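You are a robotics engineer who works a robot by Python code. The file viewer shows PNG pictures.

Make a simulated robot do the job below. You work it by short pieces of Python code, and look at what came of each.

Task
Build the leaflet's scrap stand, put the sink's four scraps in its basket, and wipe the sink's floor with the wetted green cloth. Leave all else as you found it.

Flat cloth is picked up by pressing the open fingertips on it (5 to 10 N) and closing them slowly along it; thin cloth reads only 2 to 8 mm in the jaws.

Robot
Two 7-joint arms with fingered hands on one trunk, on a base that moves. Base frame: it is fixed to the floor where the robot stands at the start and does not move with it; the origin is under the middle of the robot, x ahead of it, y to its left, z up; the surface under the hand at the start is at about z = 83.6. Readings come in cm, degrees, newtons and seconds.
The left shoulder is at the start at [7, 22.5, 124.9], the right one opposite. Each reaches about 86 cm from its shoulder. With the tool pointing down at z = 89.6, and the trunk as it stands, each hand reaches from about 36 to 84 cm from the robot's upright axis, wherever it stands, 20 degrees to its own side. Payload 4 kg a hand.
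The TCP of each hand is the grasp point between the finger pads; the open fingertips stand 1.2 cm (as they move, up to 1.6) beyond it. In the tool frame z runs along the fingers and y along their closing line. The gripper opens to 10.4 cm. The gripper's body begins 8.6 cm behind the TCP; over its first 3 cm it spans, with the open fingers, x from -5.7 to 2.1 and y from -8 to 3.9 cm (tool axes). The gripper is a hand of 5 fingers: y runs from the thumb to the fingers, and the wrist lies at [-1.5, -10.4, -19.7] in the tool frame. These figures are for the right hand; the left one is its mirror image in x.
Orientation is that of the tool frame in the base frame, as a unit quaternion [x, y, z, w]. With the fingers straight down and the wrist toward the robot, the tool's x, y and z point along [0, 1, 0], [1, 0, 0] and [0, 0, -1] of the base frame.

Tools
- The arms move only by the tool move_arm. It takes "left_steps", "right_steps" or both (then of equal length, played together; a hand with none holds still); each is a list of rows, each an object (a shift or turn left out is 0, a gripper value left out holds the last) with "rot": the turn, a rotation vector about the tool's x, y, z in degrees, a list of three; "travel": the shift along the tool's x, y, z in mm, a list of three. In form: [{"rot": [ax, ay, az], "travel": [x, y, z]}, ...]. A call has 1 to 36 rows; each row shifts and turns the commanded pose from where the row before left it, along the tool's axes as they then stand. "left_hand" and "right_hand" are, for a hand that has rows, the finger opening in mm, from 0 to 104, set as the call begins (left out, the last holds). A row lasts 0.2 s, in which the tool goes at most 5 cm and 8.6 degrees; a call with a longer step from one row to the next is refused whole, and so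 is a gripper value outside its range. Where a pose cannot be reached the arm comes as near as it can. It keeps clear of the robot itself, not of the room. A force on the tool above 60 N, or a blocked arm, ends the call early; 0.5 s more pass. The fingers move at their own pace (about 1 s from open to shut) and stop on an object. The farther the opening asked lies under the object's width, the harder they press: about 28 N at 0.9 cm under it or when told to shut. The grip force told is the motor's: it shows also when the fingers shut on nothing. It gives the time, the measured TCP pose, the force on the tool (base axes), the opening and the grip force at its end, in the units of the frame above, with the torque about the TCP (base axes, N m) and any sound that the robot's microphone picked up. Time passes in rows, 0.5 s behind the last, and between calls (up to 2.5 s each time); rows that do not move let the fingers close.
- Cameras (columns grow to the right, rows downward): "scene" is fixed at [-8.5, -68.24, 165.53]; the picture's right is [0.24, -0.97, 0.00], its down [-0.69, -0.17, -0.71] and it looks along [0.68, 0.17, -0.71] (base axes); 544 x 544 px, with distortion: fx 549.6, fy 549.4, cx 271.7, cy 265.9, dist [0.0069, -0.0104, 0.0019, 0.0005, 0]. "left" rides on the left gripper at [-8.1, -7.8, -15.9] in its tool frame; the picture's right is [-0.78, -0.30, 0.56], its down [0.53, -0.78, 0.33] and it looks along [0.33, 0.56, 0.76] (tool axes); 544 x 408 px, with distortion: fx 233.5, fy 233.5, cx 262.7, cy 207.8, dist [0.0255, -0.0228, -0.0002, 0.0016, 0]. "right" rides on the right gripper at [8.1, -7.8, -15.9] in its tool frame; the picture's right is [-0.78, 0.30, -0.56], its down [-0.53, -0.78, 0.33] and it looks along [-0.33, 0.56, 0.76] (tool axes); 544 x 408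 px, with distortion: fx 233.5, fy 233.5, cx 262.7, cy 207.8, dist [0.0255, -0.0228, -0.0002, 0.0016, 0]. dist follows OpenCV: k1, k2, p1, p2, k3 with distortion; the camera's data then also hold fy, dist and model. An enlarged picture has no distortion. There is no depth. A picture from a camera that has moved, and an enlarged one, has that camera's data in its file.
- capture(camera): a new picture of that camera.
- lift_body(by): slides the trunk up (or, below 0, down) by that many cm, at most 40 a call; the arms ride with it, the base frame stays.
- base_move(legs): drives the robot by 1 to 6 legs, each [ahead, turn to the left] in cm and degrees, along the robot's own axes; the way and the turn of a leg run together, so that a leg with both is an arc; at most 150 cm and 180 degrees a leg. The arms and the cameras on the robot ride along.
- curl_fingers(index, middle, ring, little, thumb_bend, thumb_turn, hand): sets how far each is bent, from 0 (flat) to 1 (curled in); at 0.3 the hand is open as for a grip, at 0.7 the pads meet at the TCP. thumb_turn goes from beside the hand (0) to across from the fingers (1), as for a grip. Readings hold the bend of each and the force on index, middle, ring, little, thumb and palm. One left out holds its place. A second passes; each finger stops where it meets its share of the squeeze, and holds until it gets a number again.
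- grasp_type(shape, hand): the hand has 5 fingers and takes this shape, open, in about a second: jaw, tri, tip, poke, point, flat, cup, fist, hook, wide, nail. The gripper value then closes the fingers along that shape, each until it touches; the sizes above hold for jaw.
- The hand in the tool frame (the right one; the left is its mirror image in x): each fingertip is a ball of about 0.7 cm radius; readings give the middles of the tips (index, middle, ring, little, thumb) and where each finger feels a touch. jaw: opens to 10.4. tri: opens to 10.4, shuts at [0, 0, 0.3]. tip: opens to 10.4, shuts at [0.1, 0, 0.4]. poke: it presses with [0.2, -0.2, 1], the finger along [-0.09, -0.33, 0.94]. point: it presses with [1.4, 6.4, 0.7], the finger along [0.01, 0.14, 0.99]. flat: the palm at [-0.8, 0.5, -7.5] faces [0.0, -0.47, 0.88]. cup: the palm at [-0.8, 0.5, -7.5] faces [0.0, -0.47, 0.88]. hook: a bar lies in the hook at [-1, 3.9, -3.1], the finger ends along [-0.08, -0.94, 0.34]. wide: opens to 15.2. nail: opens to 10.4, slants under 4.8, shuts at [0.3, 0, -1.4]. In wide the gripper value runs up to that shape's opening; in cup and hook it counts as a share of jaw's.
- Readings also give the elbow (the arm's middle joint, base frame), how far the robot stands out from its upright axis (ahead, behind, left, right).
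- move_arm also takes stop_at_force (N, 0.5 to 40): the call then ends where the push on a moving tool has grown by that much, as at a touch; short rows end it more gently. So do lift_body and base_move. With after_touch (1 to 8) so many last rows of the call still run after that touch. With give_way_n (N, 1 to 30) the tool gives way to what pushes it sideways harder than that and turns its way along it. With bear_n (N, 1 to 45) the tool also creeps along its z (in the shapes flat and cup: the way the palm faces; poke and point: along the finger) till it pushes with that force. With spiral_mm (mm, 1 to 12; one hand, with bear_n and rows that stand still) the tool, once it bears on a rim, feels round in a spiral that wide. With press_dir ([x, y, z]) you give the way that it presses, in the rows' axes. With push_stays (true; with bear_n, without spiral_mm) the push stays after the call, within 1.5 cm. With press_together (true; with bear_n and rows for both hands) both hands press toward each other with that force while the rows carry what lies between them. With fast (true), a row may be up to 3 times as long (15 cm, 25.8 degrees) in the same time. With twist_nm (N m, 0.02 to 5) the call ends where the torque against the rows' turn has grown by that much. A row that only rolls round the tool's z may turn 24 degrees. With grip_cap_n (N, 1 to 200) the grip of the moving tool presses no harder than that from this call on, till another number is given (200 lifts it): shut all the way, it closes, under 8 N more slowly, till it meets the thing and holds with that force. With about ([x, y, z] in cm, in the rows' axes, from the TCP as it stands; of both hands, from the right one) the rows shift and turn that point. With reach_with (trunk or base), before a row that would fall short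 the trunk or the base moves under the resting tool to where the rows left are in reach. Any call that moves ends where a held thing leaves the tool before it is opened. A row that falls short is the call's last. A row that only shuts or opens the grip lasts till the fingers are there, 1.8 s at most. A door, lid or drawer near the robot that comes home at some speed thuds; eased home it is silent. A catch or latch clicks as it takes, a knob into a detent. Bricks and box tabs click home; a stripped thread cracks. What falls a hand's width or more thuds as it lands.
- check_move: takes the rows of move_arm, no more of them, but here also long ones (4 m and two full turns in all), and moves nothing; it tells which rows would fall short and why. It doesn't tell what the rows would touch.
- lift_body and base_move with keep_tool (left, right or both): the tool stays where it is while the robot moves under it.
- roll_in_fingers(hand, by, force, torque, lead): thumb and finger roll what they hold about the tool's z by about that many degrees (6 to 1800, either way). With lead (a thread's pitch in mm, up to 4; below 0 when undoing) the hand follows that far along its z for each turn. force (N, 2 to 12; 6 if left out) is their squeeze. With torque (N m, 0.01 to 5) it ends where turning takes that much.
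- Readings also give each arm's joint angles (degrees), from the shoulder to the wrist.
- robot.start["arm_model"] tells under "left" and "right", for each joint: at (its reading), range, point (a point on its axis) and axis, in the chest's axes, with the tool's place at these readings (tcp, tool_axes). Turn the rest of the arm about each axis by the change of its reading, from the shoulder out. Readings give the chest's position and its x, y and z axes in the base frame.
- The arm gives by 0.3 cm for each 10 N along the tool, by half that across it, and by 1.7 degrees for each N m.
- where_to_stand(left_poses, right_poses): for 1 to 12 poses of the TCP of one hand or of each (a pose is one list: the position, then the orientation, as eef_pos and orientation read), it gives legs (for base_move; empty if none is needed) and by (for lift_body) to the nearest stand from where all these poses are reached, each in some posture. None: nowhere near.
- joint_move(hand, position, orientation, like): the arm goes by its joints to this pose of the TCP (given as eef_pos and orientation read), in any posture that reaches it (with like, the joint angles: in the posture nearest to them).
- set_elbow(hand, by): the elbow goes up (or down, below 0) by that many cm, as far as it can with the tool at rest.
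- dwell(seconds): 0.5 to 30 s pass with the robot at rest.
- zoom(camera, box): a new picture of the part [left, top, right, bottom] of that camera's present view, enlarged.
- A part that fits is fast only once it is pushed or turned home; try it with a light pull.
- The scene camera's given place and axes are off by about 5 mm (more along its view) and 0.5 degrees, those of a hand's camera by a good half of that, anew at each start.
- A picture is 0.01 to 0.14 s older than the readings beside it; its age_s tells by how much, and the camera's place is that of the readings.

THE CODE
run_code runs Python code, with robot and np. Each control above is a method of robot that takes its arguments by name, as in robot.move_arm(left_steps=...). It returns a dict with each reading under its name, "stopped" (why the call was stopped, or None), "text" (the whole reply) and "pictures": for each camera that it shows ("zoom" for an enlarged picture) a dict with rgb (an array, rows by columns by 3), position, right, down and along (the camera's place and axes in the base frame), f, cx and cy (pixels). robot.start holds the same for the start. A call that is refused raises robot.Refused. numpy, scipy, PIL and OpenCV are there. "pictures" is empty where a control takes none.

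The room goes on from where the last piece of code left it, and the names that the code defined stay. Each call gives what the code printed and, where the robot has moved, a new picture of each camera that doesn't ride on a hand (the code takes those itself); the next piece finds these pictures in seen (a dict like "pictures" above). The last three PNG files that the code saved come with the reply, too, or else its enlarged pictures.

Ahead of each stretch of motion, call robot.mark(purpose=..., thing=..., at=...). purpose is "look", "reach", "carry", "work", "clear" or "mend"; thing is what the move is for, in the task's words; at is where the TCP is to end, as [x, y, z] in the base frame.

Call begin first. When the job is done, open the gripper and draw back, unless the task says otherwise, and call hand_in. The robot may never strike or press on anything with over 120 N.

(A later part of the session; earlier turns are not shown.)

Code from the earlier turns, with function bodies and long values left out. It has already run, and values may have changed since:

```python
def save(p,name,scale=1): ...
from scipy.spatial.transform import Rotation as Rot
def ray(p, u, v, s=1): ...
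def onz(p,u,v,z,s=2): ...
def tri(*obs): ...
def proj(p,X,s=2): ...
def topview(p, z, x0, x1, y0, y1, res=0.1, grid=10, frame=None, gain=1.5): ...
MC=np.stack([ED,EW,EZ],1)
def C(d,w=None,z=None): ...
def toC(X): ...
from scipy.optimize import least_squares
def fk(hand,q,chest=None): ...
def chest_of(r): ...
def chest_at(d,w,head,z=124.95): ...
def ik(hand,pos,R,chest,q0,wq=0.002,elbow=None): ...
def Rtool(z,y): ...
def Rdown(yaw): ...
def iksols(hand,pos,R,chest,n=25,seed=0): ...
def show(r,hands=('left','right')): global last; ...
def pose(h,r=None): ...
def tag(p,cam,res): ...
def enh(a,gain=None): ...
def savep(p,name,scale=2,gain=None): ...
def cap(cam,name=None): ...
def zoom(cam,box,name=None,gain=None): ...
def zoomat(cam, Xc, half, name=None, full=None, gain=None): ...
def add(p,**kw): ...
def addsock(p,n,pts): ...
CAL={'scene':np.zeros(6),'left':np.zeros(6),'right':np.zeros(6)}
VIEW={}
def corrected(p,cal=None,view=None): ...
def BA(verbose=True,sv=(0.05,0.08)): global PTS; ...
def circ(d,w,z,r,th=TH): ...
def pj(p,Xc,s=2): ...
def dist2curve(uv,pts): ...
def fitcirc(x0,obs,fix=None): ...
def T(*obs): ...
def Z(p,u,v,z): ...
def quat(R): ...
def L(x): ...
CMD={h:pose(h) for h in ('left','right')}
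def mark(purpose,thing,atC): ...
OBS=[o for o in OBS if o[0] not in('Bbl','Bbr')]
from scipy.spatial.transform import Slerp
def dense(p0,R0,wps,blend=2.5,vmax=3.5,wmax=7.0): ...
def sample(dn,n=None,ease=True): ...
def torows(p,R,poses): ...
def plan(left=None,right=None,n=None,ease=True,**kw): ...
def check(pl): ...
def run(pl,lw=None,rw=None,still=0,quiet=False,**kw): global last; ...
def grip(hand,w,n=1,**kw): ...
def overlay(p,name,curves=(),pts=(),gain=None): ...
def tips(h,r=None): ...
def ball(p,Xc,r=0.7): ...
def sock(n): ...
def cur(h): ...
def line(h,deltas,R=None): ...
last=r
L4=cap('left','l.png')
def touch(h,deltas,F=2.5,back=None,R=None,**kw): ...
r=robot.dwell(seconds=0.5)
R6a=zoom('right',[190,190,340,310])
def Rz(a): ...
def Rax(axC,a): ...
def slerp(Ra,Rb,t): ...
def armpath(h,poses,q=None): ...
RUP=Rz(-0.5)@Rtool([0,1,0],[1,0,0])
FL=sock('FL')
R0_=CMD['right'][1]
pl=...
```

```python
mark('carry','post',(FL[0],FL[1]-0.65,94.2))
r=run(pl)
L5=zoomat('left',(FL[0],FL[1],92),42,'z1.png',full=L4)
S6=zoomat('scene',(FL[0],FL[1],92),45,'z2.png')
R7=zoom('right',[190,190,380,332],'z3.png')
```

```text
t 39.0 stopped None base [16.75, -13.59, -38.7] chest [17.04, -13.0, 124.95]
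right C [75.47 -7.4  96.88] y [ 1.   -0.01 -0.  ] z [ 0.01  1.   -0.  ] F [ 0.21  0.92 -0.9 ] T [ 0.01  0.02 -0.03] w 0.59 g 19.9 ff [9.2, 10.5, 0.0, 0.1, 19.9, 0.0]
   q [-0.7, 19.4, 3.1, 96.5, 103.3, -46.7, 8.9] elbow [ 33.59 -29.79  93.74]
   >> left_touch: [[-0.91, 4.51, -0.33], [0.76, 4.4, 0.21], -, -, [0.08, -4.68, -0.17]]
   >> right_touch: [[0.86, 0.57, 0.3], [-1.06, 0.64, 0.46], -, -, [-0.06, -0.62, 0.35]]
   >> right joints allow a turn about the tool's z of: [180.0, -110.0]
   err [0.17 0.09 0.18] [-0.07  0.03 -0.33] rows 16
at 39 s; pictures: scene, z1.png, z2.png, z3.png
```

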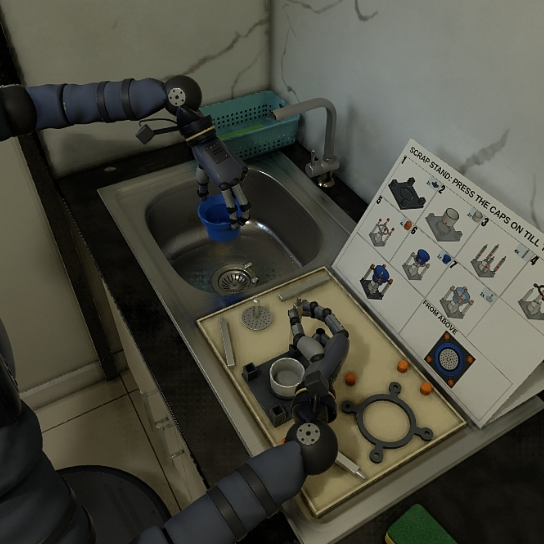

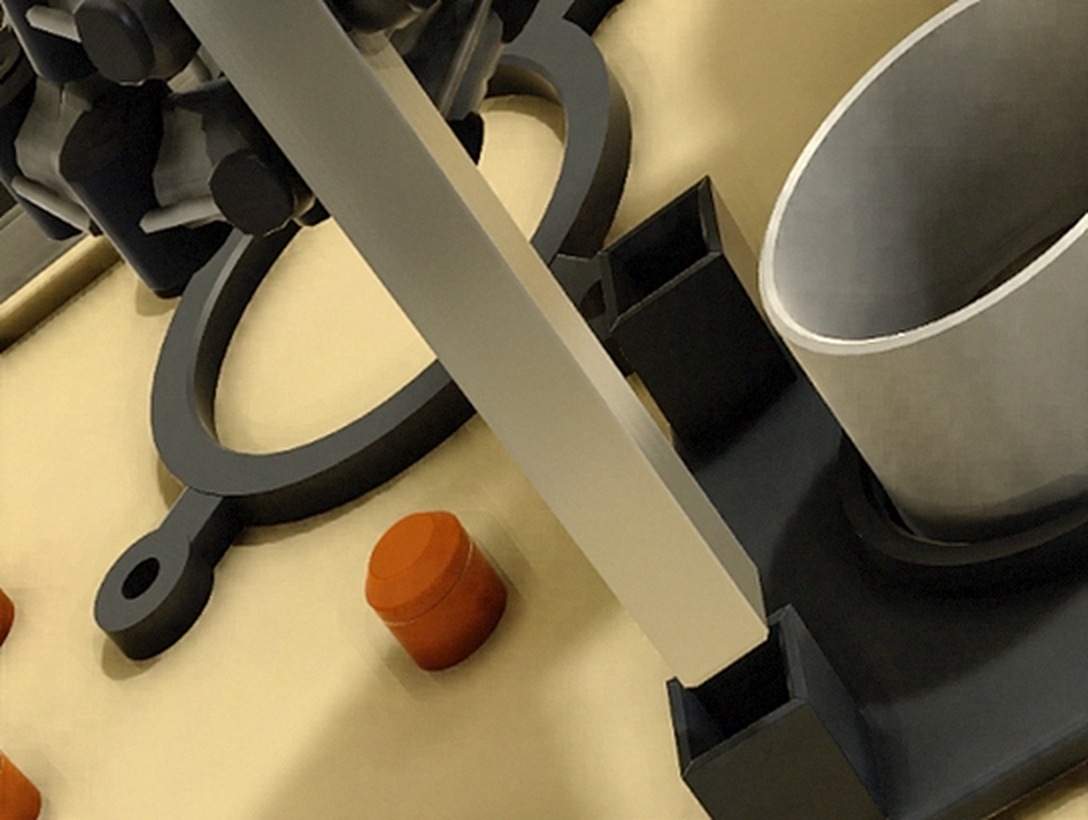

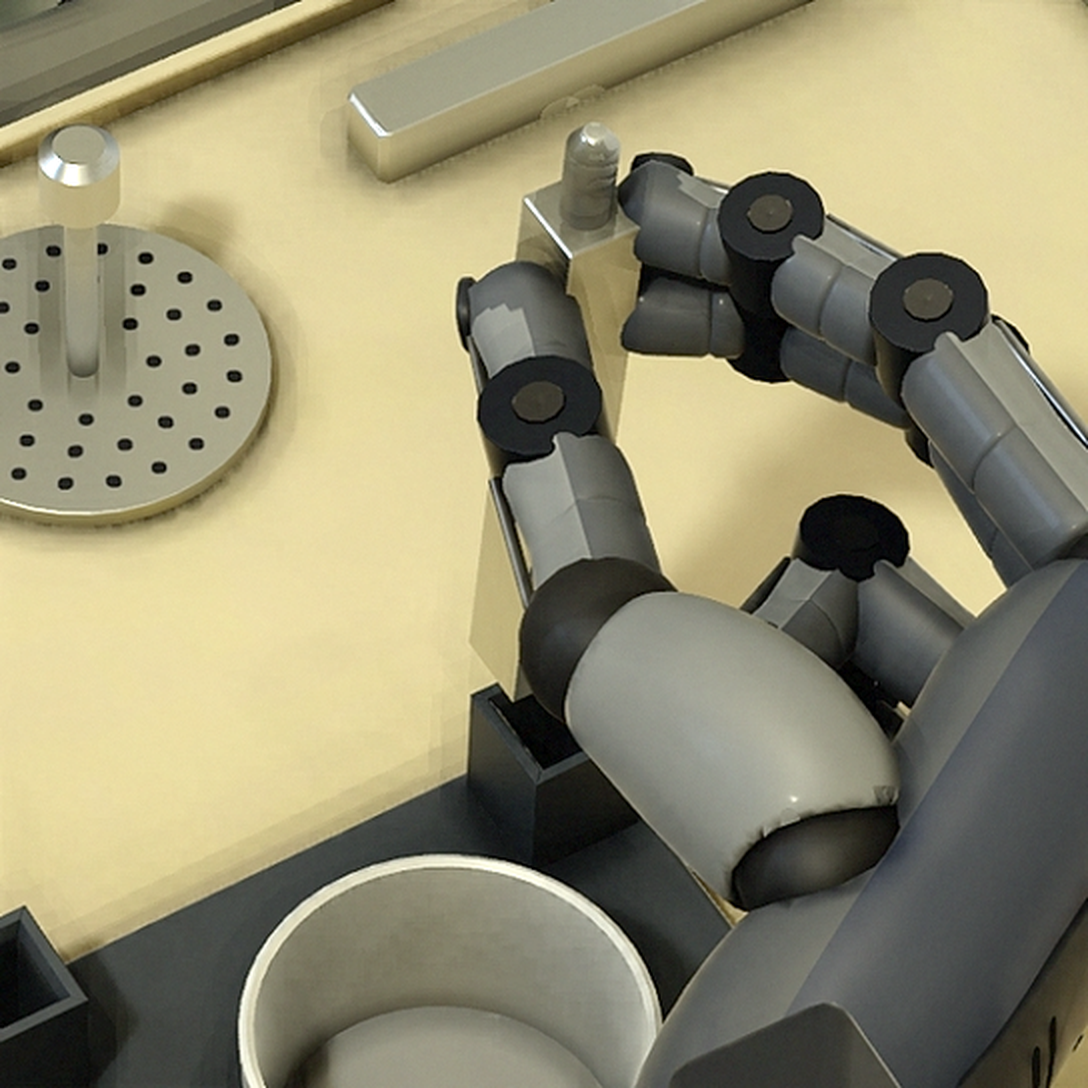

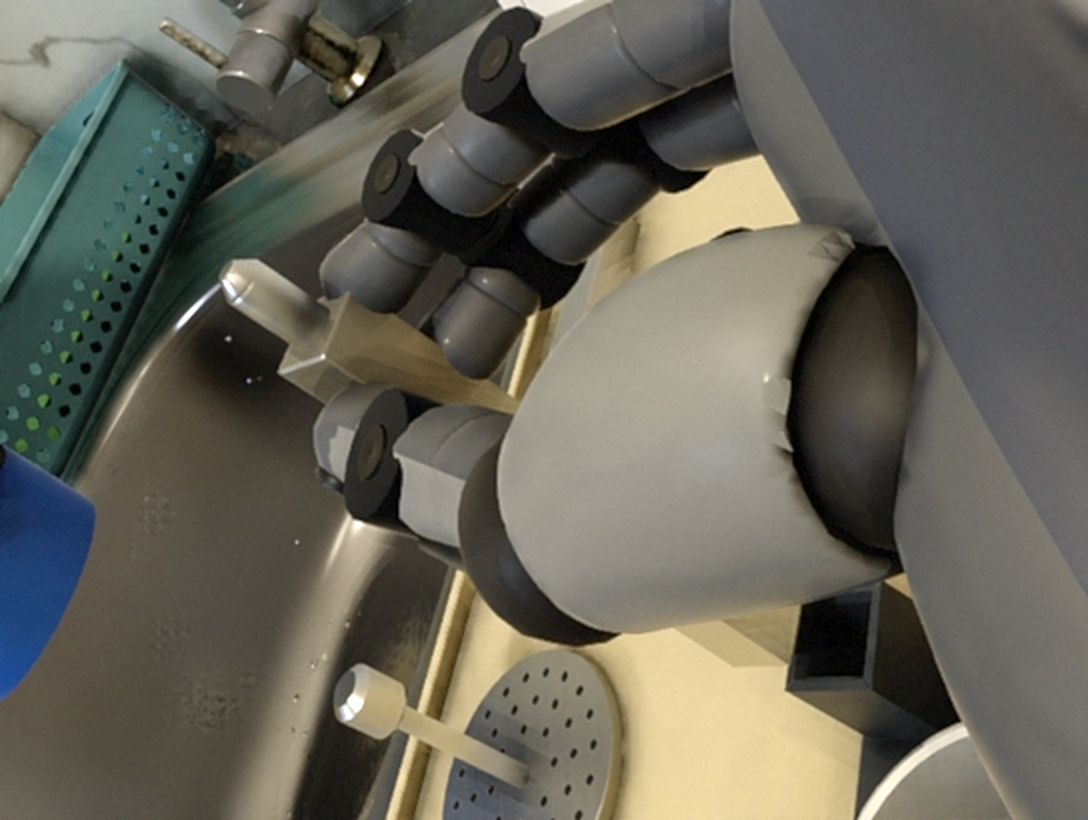

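```python
addsock(L5,'sFL',[(806,699),(683,777),(668,679),(790,604)])
addsock(L5,'sFR',[(722,250),(611,327),None,(708,175)])
add(L5,h2=(140,577),cap2=(411,550))
add(S6,sFL1=(472,696),sFL4=(545,782),knob=(79,145),sNL2=(24,906),sNL3=(87,1001))
add(R7,sFL1=(786,689),sFL4=(873,690),knob=(347,688),levertip=(163,25))
OBS=[o for o in OBS if not(o[0]=='levertip' and o[1] is R7)]
BA(False,sv=(0.1,0.1))
LS=9.9; LP=11.6
def postpts(x):
    R=Rot.from_rotvec(np.radians(x[3:6])).as_matrix(); return lambda l: x[:3]+np.atleast_2d(np.array(l,float))@R.T
def postcurves(x):
    F=postpts(x); cs=[]
    for a in (-.6,.6):
        for b in (-.6,.6): cs.append(F([[a,b,0.15],[a,b,LS]]))
    for z,h in ((LS,.6),(0,.5)): cs.append(F([[h,h,z],[h,-h,z],[-h,-h,z],[-h,h,z],[h,h,z]]))
    cs.append(F([[0,0,LS],[0,0,LP]])); return cs
def fitpost(x0,edges,verts,prior=(2,2,2,10,10,10)):
    # edges: (pic,(sd,sw),[pts]); verts: (pic,local xyz,(u,v))
    x0=np.array(x0,float)
    def f(x):
        F=postpts(x); e=[]
        for p,(a,b),pts in edges:
            uv=pj(p,F([[.6*a,.6*b,-2],[.6*a,.6*b,13]])); e.append(dist2curve(uv,np.array(pts,float))/2)
        for p,l,uv in verts: e.append((pj(p,F(l))[0]-uv)/2.5)
        e.append((x-x0)/np.array(prior)); return np.concatenate(e)
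    s=least_squares(f,x0); sd=np.sqrt(np.diag(np.linalg.inv(s.jac.T@s.jac)))
    print('post',s.x,'sd',sd,'res',(s.fun[:-6]*2).round(0)); return s.x
xp=fitpost([75.3,-6.85,88.3,0,0,0],
 [(L5,(1,1),[(166,0),(470,400),(668,668)]),(L5,(-1,1),[(326,0),(560,335),(765,627)]),(L5,(-1,-1),[(400,55),(600,340),(757,565)]),
  (S6,(-1,1),[(471,640)]),(R7,(-1,1),[(676,628),(735,666)])],
 [(S6,(-.6,.6,LS),(524,196)),(S6,(-.6,-.6,LS),(570,257)),(S6,(.6,-.6,LS),(640,229)),(R7,(-.6,.6,LS),(279,370)),(R7,(-.6,-.6,LS),(325,357)),(R7,(.6,-.6,LS),(349,292))])
print(sock('FL'))
overlay(L5,'z1.png',postcurves(xp)); overlay(S6,'z2.png',postcurves(xp))
```

```text
rms px 1.804313862142334
  big ('knob', 'scene', array([-0.66, -3.52]))
  big ('sNL1', 'scene', array([ 0.44, -3.76]))
  big ('sFL1', 'scene', array([ 2.03, -3.55]))
  big ('knob', 'right0', array([ 3.86, -1.1 ]))
  big ('sFL1', 'right0', array([-2.62, -2.32]))
  big ('sNR3', 'right4.0', array([-3.92, -1.37]))
  big ('sFR2', 'right8.9', array([ 4.52, -0.75]))
  big ('cap3', 'right8.9', array([2.26, 3.8 ]))
  big ('sNL4', 'right14.1', array([ 1.64, -3.83]))
  big ('sFL1', 'left22.6', array([-3.34,  1.46]))
  big ('cap2', 'left39.0', array([-4.85,  1.22]))
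  big ('sFL4', 'scene', array([-7.44,  1.27]))
  big ('knob', 'scene', array([-0.13,  4.75]))
scene [-0.24  0.37 -0.3  -0.09 -0.   -0.37] sd [0.2  0.19 0.2  0.11 0.11 0.11]
left [ 0.15 -0.12  0.68 -0.07 -0.    0.05] sd [0.1  0.11 0.12 0.12 0.12 0.11]
right [ 0.04 -0.15 -0.14 -0.03 -0.04  0.01] sd [0.09 0.09 0.1  0.1  0.1  0.1 ]
pt sd [0.09 0.09 0.1 ]
post [75.03 -6.6  88.2   1.5   1.84 -0.58] sd [0.01 0.03 0.02 0.22 0.1  0.69] res [-2.  0. -3.  5.  1. -1.  1.  1.  1.  1. -0. -1. -4.  4. -3.  4.  2.  1. -3.  2. -4.  0.  1. -6.]
[75.4  -6.92 87.08]
at 39 s; pictures: z1.png, z2.png
```

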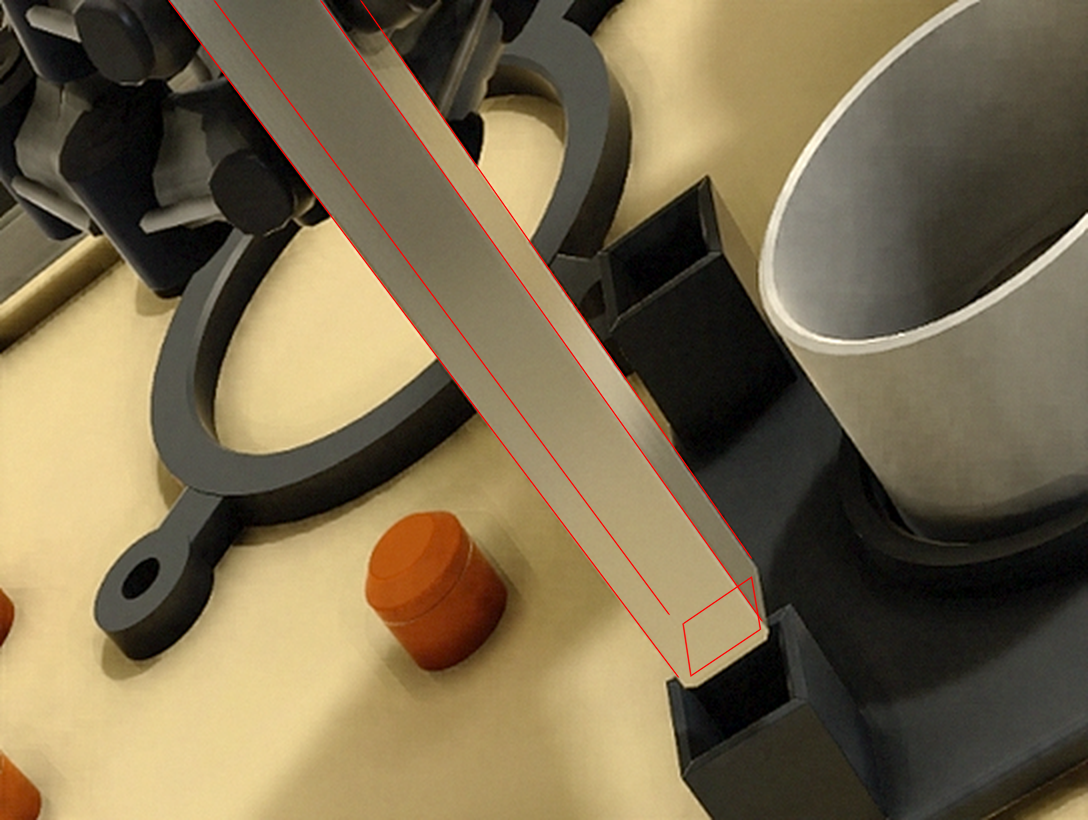

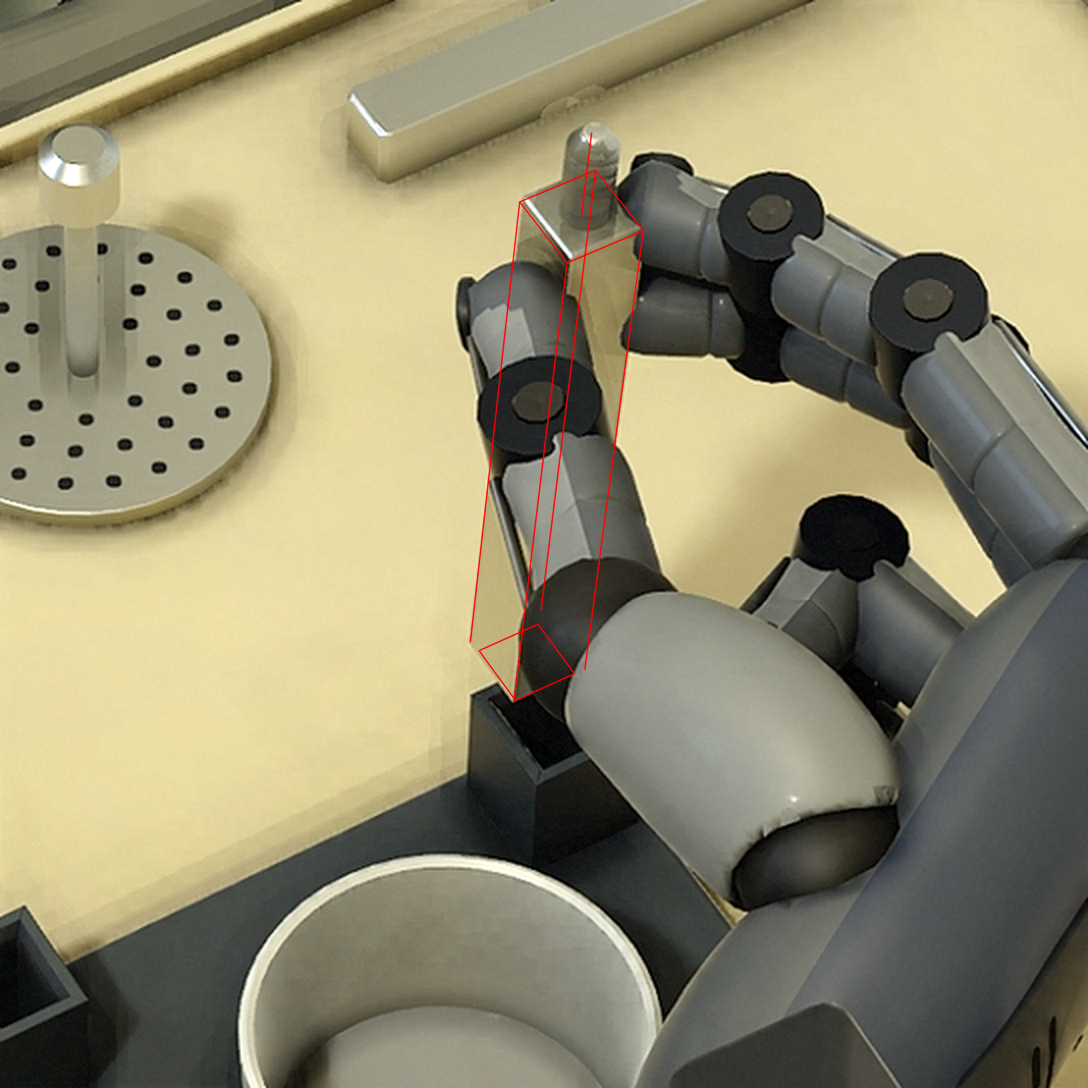

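```python
LS=10.0; LP=11.7
def toolfor(h,xp,target,yaw):
    # commanded tool pose that brings the measured part pose xp (C frame) to target position, upright, with yaw
    Rp=MC@Rot.from_rotvec(np.radians(xp[3:6])).as_matrix(); Rd=MC@Rz(yaw); D=Rd@Rp.T
    p,R=CMD[h]; return C(target)+D@(p-C(xp[:3])),D@R
def steps(h,poses,F=3,**kw):
    p0=CMD[h][0]; r=run({h:poses},stop_at_force=F,quiet=True,**kw); show(r,(h,))
    if r['stopped']:
        m=pose(h)[0]; pts=[p0]+[p for p,_ in poses]; best=None
        for i,(a,c) in enumerate(zip(pts[:-1],pts[1:])):
            v=c-a; t=np.clip((m-a)@v/(v@v+1e-12),0,1); q=a+t*v
            if best is None or np.linalg.norm(q-m)<np.linalg.norm(best[0]-m): best=(q,poses[i][1])
        CMD[h]=best
    print('   cmd',cur(h)); return r
xp[2]=88.12; FL=sock('FL')
poses=[toolfor('right',xp,(FL[0],FL[1],z),-0.5) for z in (87.8,87.45,87.2,86.95,86.7,86.3,85.9,85.5)]
print(toC(poses[0][0]),toC(poses[-1][0]))
r=steps('right',poses,F=3)
L5b=zoomat('left',(FL[0],FL[1],89),42,'z1.png',full=L4)
```

```text
[75.39 -7.6  96.4 ] [75.39 -7.6  94.1 ]
t 40.6 stopped stopped in row 6 (right hand): the force on the tool changed by as much as was asked; the commanded pose now lies on the row's line, as far along as the tool got base [16.75, -13.59, -38.7] chest [17.04, -12.99, 124.95]
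right C [75.34 -7.47 95.75] y [ 1.   -0.01  0.03] z [ 0.01  1.   -0.02] F [ 0.07 -0.21  0.7 ] T [-0.   -0.03 -0.01] w 0.58 g 20.1 ff [8.0, 12.1, 0.1, 0.0, 20.1, 0.0]
   q [-0.4, 18.4, 3.6, 94.5, 104.1, -47.8, 4.6] elbow [ 33.71 -28.9   93.59]
   >> left_touch: [[-0.78, 4.53, -0.42], [0.83, 4.39, 0.25], -, -, [0.05, -4.72, -0.27]]
   >> right_touch: [[0.91, 0.57, 0.22], [-0.84, 0.6, 0.46], -, -, [0.02, -0.64, 0.25]]
   >> right joints allow a turn about the tool's z of: [180.0, -100.0]
   >> stopped in row 6 (right hand): the force on the tool changed by as much as was asked; the commanded pose now lies on the row's line, as far along as the tool got
   cmd [75.39 -7.6  95.75]
at 41 s; pictures: scene, z1.png
```

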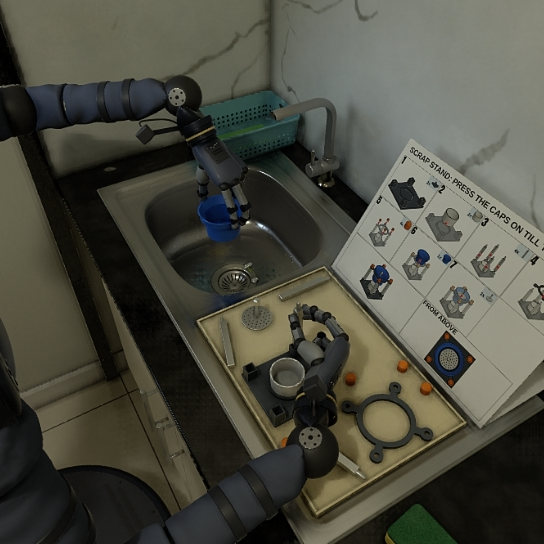

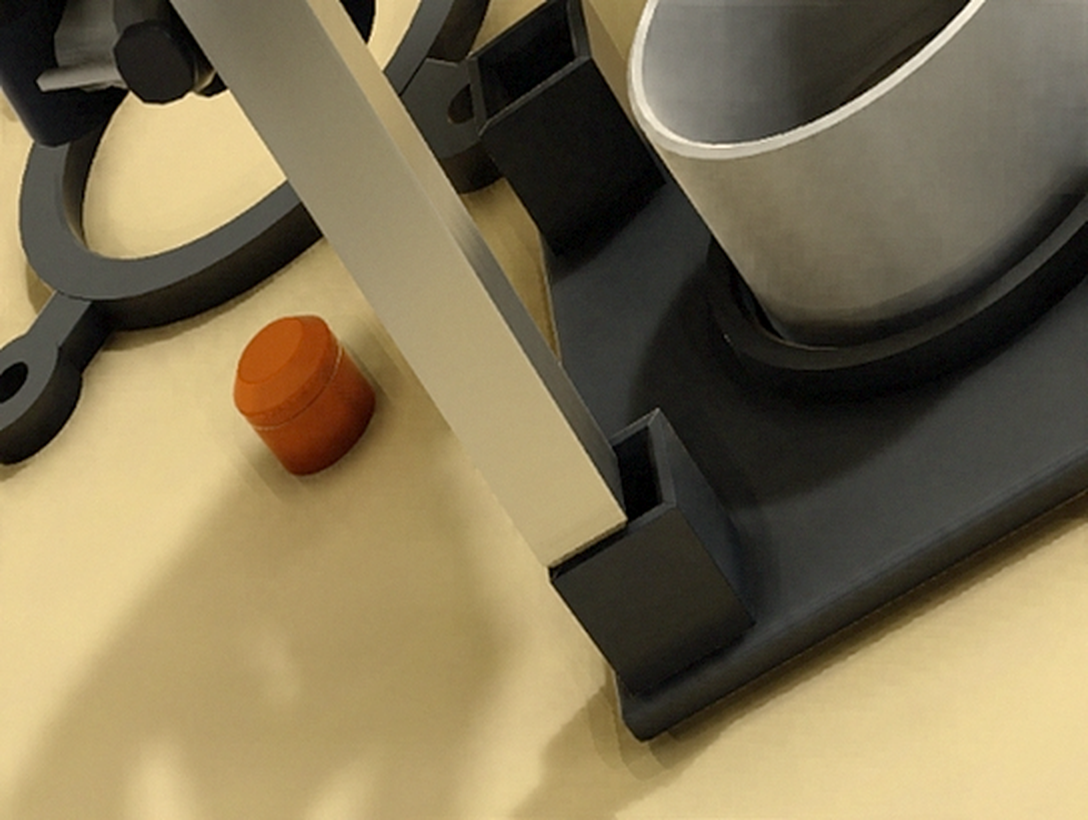

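```python
S6b=zoomat('scene',(FL[0],FL[1],91.5),45,'z2.png')
R7b=zoom('right',[190,190,380,332],'z3.png')
```

```text
at 41 s; pictures: z2.png, z3.png
```

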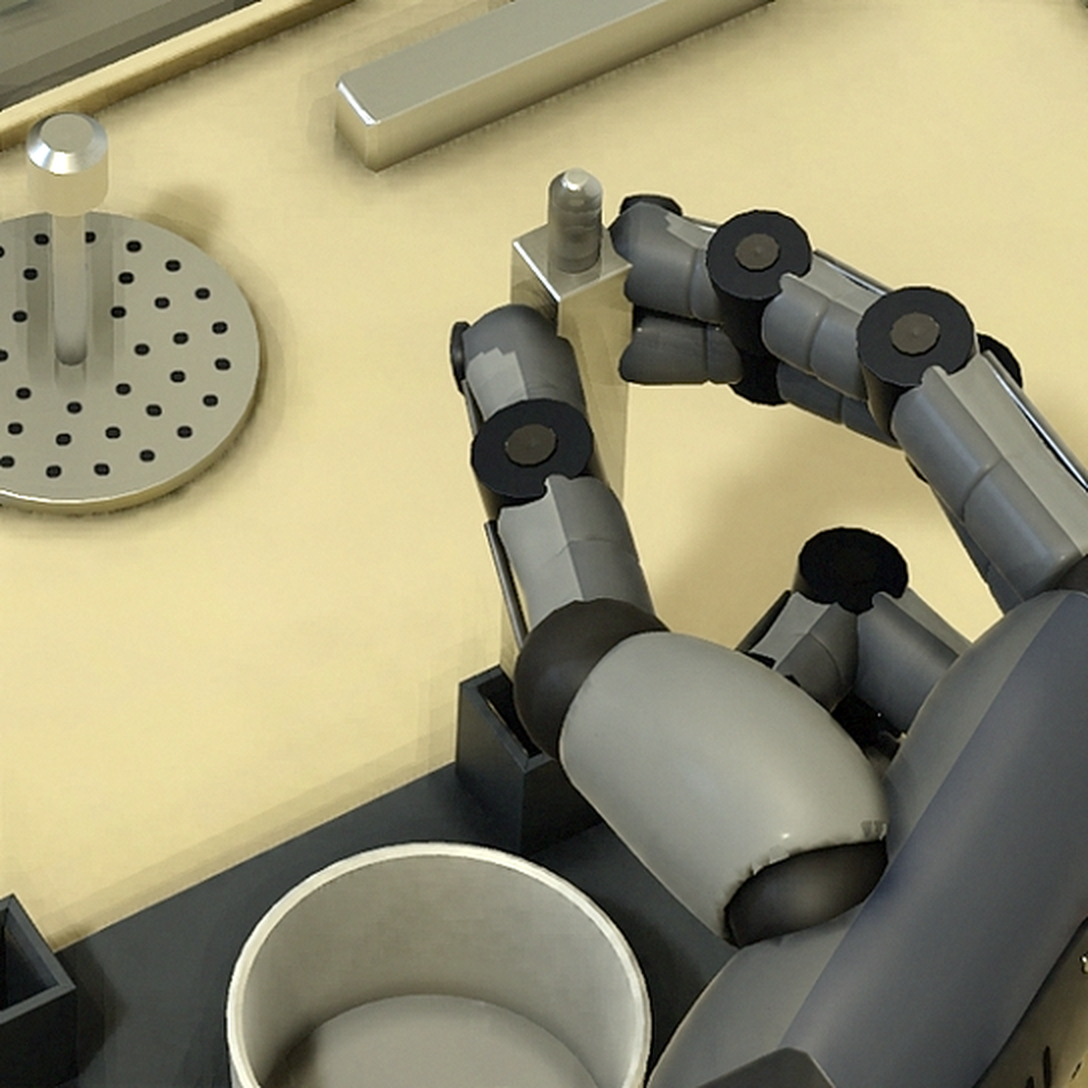

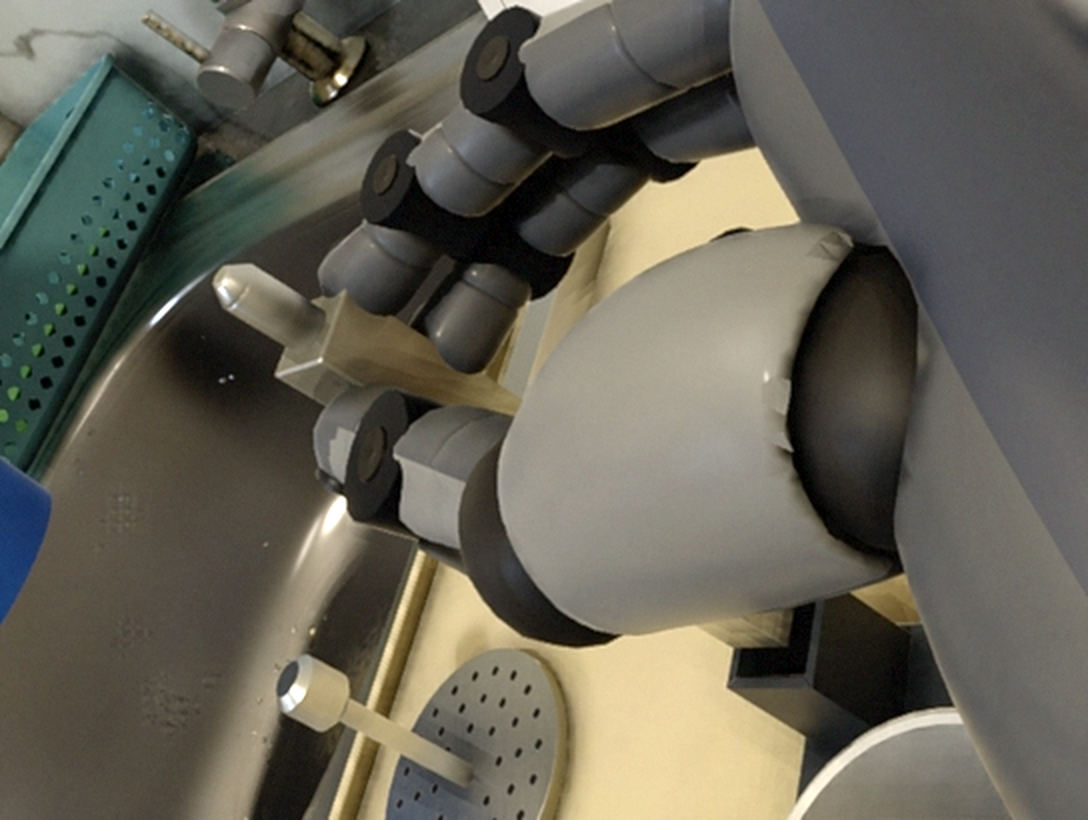

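```python
def anchor(p,obs,sv=(0.12,0.12)):
    # fit this picture's view offset to known points {name or xyz: (u,v)}
    X=np.array([PTS[k] if isinstance(k,str) else k for k,_ in obs]); uv=np.array([u for _,u in obs],float)
    def f(v):
        q=corrected(p,CAL,{p['view']:v}); return np.concatenate([((proj(q,X@MC.T)-uv)/2).ravel(),v/np.array([sv[0]]*3+[sv[1]]*3)])
    s=least_squares(f,np.zeros(6)); VIEW[p['view']]=s.x; print('anchor',p['view'],s.x,(s.fun[:-6]*2).round(0))
anchor(L5b,[('sFL1',(675,503)),('sFL2',(553,581)),('sFL4',(658,408)),('sFR1',(591,55)),('sFR2',(480,134)),('cap2',(279,354))])
anchor(R7b,[('sFL1',(728,687)),('sFL4',(814,687)),('knob',(289,678))])
xp=fitpost([75.6,-6.7,87.1,0,0,0],
 [(L5b,(1,1),[(172,0),(360,285),(545,562)]),(L5b,(-1,1),[(308,0),(470,268),(625,520)]),(L5b,(-1,-1),[(385,75),(558,360),(615,460)]),
  (S6b,(-1,1),[(501,660)]),(S6b,(1,-1),[(624,480)]),(R7b,(-1,1),[(696,625),(728,646)])],
 [(S6b,(-.6,.6,LS),(512,241)),(S6b,(-.6,-.6,LS),(559,300)),(S6b,(.6,-.6,LS),(631,268)),(R7b,(-.6,.6,LS),(275,375)),(R7b,(-.6,-.6,LS),(321,359)),(R7b,(.6,-.6,LS),(345,290))])
print(FL); print(last['right_fingertips'],last['right_bend'])
```

```text
anchor left40.6 [-0.03  0.06  0.05 -0.01 -0.03  0.03] [ 1. -1. -1. -0. -0. -0.  1.  1.  2. -1. -3.  2.]
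anchor right40.6 [ 0.12 -0.06 -0.03 -0.04  0.01 -0.  ] [-0. -0. -1. -0.  1.  0.]
post [75.72 -6.71 87.08  1.26 -2.06  0.1 ] sd [0.01 0.03 0.03 0.25 0.1  0.71] res [ 2.  2.  4.  1. -2. -3.  1.  1. -3.  1.  1. -0. -2. -2.  3. -2.  4.  1. -0. -2.  0. -3.  1.  0. -4.]
[75.4  -6.92 87.08]
[[0.88, 1.02, 0.26], [-0.74, 0.99, 0.47], [-2.52, -0.47, -6.53], [-3.7, -0.56, -7.0], [0.05, -1.12, 0.27]] [0.69, 0.68, 1.0, 1.0, 0.68, 1.0]
at 41 s; pictures: none, as the robot has not moved
```

```python
mark('mend','post',(FL[0],FL[1]-0.65,94.2))
xq=xp.copy(); xq[3:5]*=0.5
p_,R_=toolfor('right',xq,(FL[0],FL[1],87.35),xq[5])
r=run({'right':[(CMD['right'][0]+C(0,0,0.3),CMD['right'][1]),(p_,R_)]},still=1)
print(r['right_fingertips'])
L5c=zoomat('left',(FL[0],FL[1],89),42,'z1.png',full=L4)
R7c=zoom('right',[190,190,380,332],'z3.png')
```

```text
t 41.4 stopped None base [16.75, -13.59, -38.7] chest [17.02, -12.99, 124.95]
right C [75.21 -7.5  96.06] y [ 1.   -0.01  0.02] z [ 0.01  1.   -0.04] F [ 0.21  0.07 -0.1 ] T [-0.01  0.01 -0.01] w 0.55 g 20.2 ff [8.1, 12.1, 0.1, 0.0, 20.1, 0.0]
   q [-0.8, 19.6, 2.9, 96.1, 102.4, -46.9, 7.2] elbow [ 33.74 -29.44  94.14]
   >> left_touch: [[-0.78, 4.49, -0.26], [0.8, 4.4, 0.33], -, -, [0.09, -4.68, -0.29]]
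   >> right_touch: [[0.88, 0.59, 0.34], [-0.81, 0.61, 0.48], -, -, [-0.14, -0.61, 0.25]]
   >> right joints allow a turn about the tool's z of: [180.0, -110.0]
   err [-0.01  0.22  0.03] [-0.19 -0.16 -0.4 ] rows 2
[[0.88, 1.02, 0.26], [-0.74, 0.99, 0.47], [-2.52, -0.47, -6.53], [-3.7, -0.56, -7.0], [-0.09, -1.11, 0.35]]
at 41 s; pictures: scene, z1.png, z3.png
```

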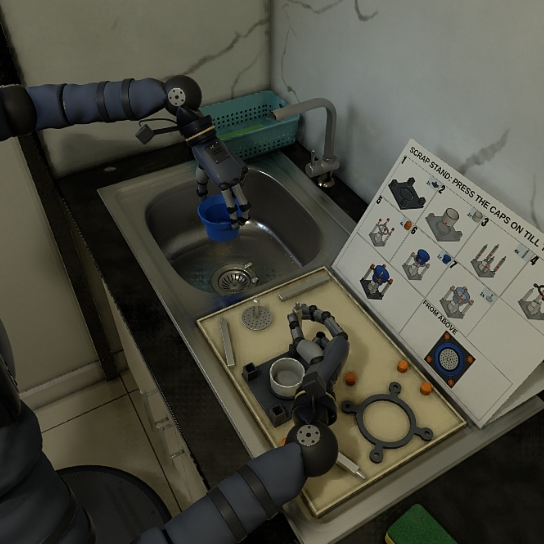

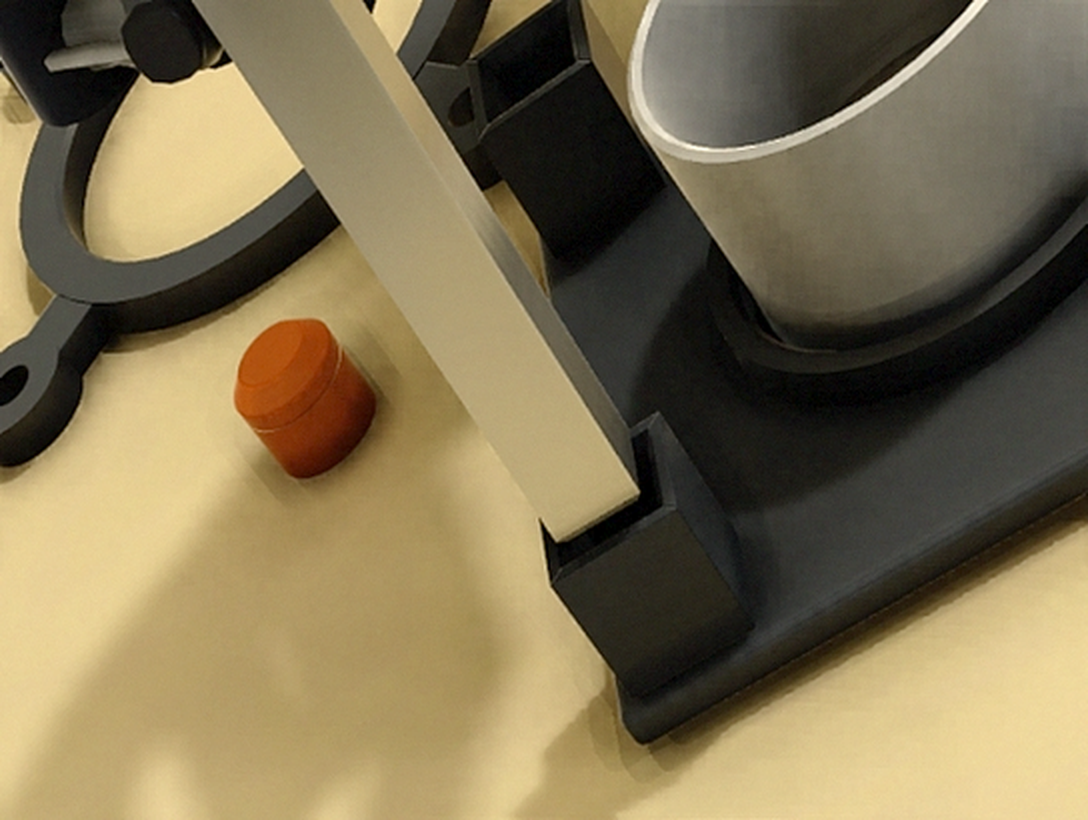

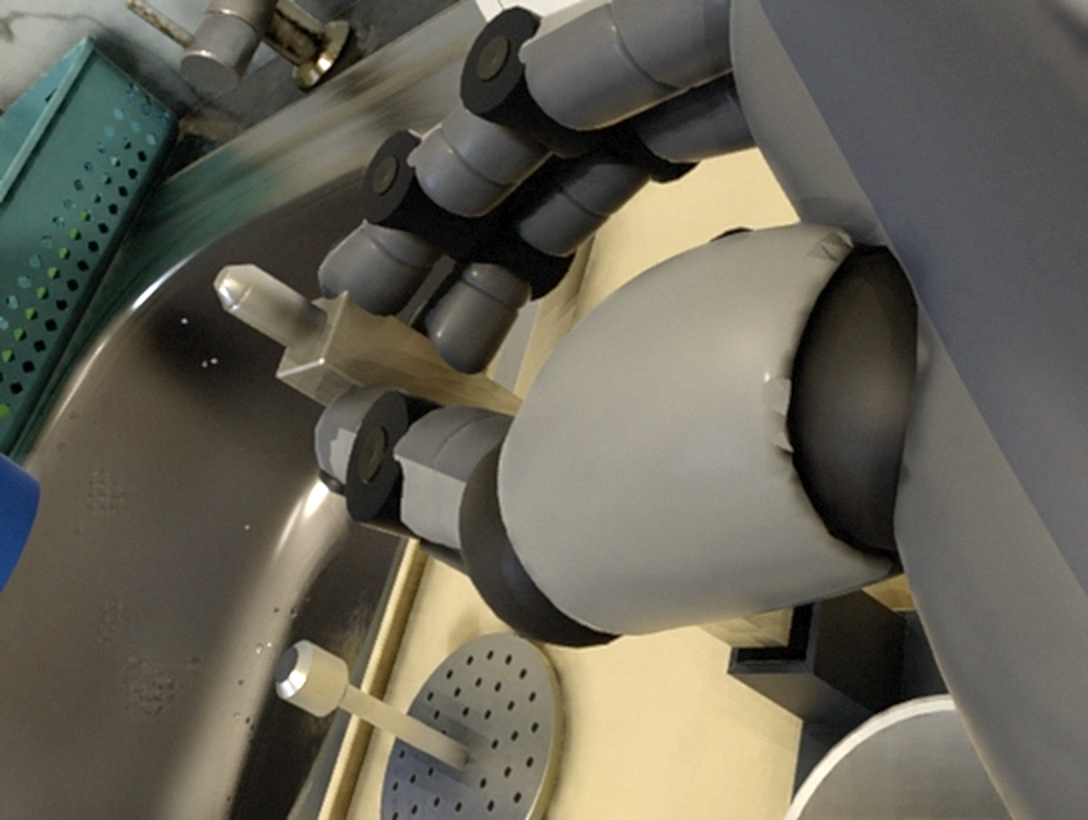

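```python
anchor(L5c,[('sFL1',(675,506)),('sFL2',(553,584)),('sFL4',(658,411)),('sFR1',(591,58)),('sFR2',(480,137))])
anchor(R7c,[('sFL1',(727,672)),('sFL4',(812,671)),('knob',(288,662))])
xp=fitpost([75.4,-6.9,87.35,0.6,-1,0],
 [(L5c,(1,1),[(190,0),(370,265),(552,535)]),(L5c,(-1,1),[(324,0),(480,247),(637,490)]),(L5c,(-1,-1),[(415,78),(555,305),(630,430)]),
  (R7c,(-1,1),[(698,625),(729,646)])],
 [(R7c,(-.6,.6,LS),(276,375)),(R7c,(-.6,-.6,LS),(321,359)),(R7c,(.6,-.6,LS),(345,290)),(L5c,(.5,.5,0),(562,542))],prior=(1,1,1,1,1,1))
xq=xp.copy(); xq[3:5]=0
mark('carry','post',(FL[0],FL[1]-0.65,94.2))
poses=[toolfor('right',xq,(FL[0],FL[1],z),xq[5]) for z in (87.25,87.1,86.95,86.8,86.6,86.35,86.05,85.75,85.5)]
print(toC(poses[0][0])-cur('right'))
r=steps('right',poses,F=2.5)
L5d=zoomat('left',(FL[0],FL[1],89),42,'z1.png',full=L4)
```

```text
anchor left41.4 [-0.04 -0.    0.01  0.01 -0.01 -0.04] [ 1. -1. -1.  0. -1.  0.  0.  1.  1. -1.]
anchor right41.4 [ 0.02 -0.08 -0.01 -0.03  0.    0.03] [-0. -1.  0. -0.  0.  1.]
post [75.42 -6.87 87.19  0.52 -1.43 -1.98] sd [0.01 0.04 0.02 0.33 0.11 0.62] res [-0.  1.  1. -3. -3. -0.  3.  2. -0.  0. -2. -2. -1. -2.  2.  2. -3.  4. -0.]
[-0.03 -0.06  0.06]
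t 43.0 stopped stopped in row 5 (right hand): the force on the tool changed by as much as was asked; the commanded pose now lies on the row's line, as far along as the tool got base [16.75, -13.59, -38.7] chest [17.03, -12.98, 124.95]
right C [75.27 -7.53 95.89] y [ 1.   -0.01  0.02] z [ 0.01  1.   -0.04] F [0.14 0.28 1.1 ] T [-0.01  0.02 -0.03] w 0.49 g 19.8 ff [8.3, 11.8, 0.0, 0.0, 20.1, 0.0]
   q [-0.8, 19.5, 3.1, 95.7, 102.7, -47.1, 6.6] elbow [ 33.42 -29.68  93.97]
   >> left_touch: [[-0.84, 4.53, -0.34], [0.81, 4.42, 0.29], -, -, [0.01, -4.73, -0.21]]
   >> right_touch: [[0.78, 0.57, 0.45], [-0.75, 0.49, 0.25], -, -, [-0.01, -0.69, 0.27]]
   >> right joints allow a turn about the tool's z of: [180.0, -100.0]
   >> stopped in row 5 (right hand): the force on the tool changed by as much as was asked; the commanded pose now lies on the row's line, as far along as the tool got
   cmd [75.22 -7.71 96.03]
at 43 s; pictures: scene, z1.png
```

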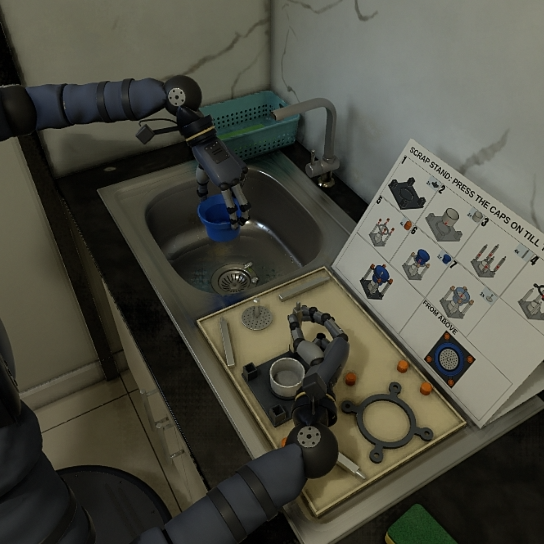

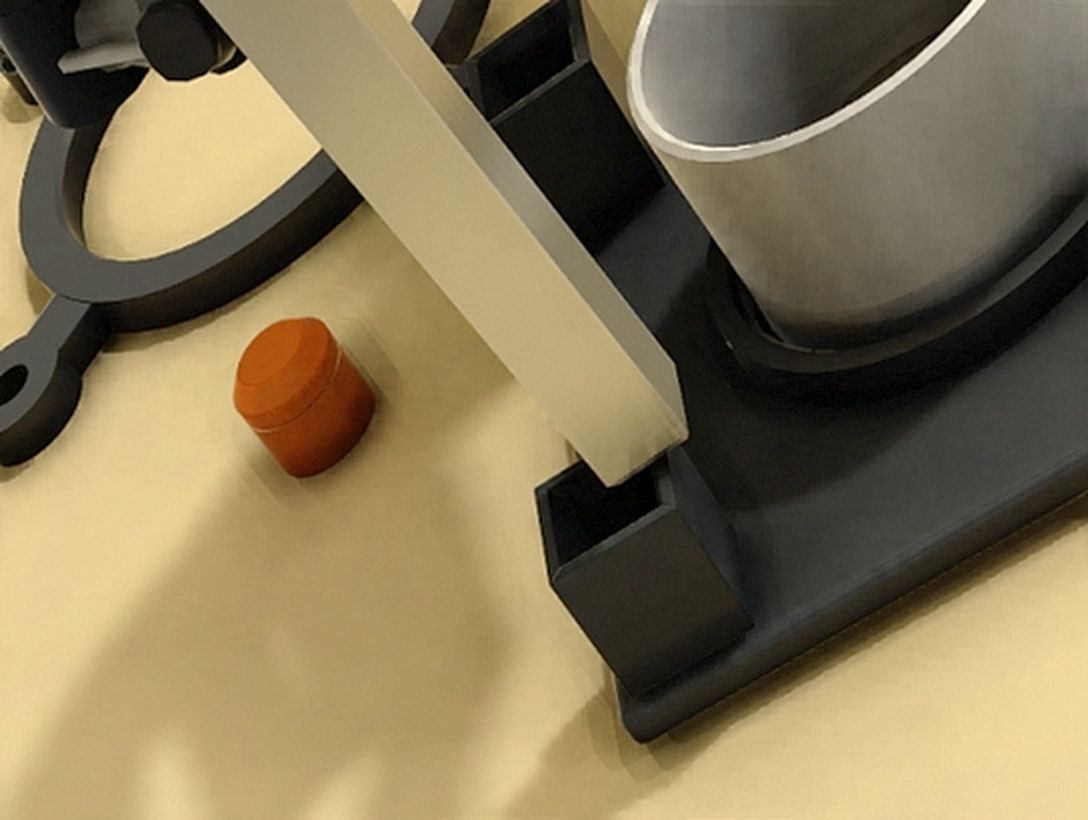

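```python
L5e=zoomat('left',(FL[0],FL[1],93),60,'z1.png',full=L4)
S6e=zoomat('scene',(FL[0],FL[1],91.5),45,'z2.png')
R7e=zoom('right',[190,190,380,332],'z3.png')
print(last['text'])
```

```text
time_s: 43.0
left_eef_pos: [69.29, -38.13, 96.92]
left_orientation: [0.966, -0.258, 0.001, 0.002]
left_ft_force: [0.5, 0.1, -0.6]
left_ft_torque: [-0.01, 0.02, 0.01]
left_width: 8.59
left_gripper_force: 9.8
left_shape: tri
left_bend: [0.38, 0.38, 1.0, 1.0, 0.37, 0.98]
left_finger forces: [6.0, 3.2, 0.0, 0.0, 8.9, 0.0]
left_fingertips: [[-0.97, 4.89, 0.39], [0.91, 4.83, 0.39], [2.5, -0.5, -6.49], [3.67, -0.47, -6.97], [-0.09, -5.14, 0.29]]
left_touch: [[-0.84, 4.53, -0.34], [0.81, 4.42, 0.29], -, -, [0.01, -4.73, -0.21]]
left_joint angles: [63.8, 38.7, -63.9, 84.3, 94.5, -68.9, -45.3]
left_elbow: [67.87, -0.01, 113.69]
right_eef_pos: [47.9, -58.55, 95.89]
right_orientation: [0.666, 0.277, 0.644, -0.255]
right_ft_force: [0.3, 0.1, 1.1]
right_ft_torque: [0.01, 0.02, -0.03]
right_width: 0.49
right_gripper_force: 19.8
right_shape: tri
right_bend: [0.67, 0.69, 1.0, 1.0, 0.68, 1.0]
right_finger forces: [8.3, 11.8, 0.0, 0.0, 20.1, 0.0]
right_fingertips: [[0.83, 1.02, 0.36], [-0.85, 0.93, 0.37], [-2.52, -0.47, -6.53], [-3.7, -0.56, -7.0], [-0.03, -1.05, 0.35]]
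right_touch: [[0.78, 0.57, 0.45], [-0.75, 0.49, 0.25], -, -, [-0.01, -0.69, 0.27]]
right_joint angles: [-0.8, 19.5, 3.1, 95.7, 102.7, -47.1, 6.6]
right_elbow: [2.65, -44.62, 93.97]
right joints allow a turn about the tool's z of: [180.0, -100.0]
trunk travel left (down, up): [-74.4, 19.6]
robot x, y, heading: [16.75, -13.59, -38.7]
stands out: [63.0, 27.0, 49.7, 40.5]
chest position: [17.03, -12.98, 124.95]
chest axes: [[0.7832, -0.6218, 0.0], [0.6218, 0.7832, 0.0], [0.0, 0.0, 1.0]]
stopped in row 5 (right hand): the force on the tool changed by as much as was asked; the commanded pose now lies on the row's line, as far along as the tool got
at 43 s; pictures: z1.png, z2.png, z3.png
```

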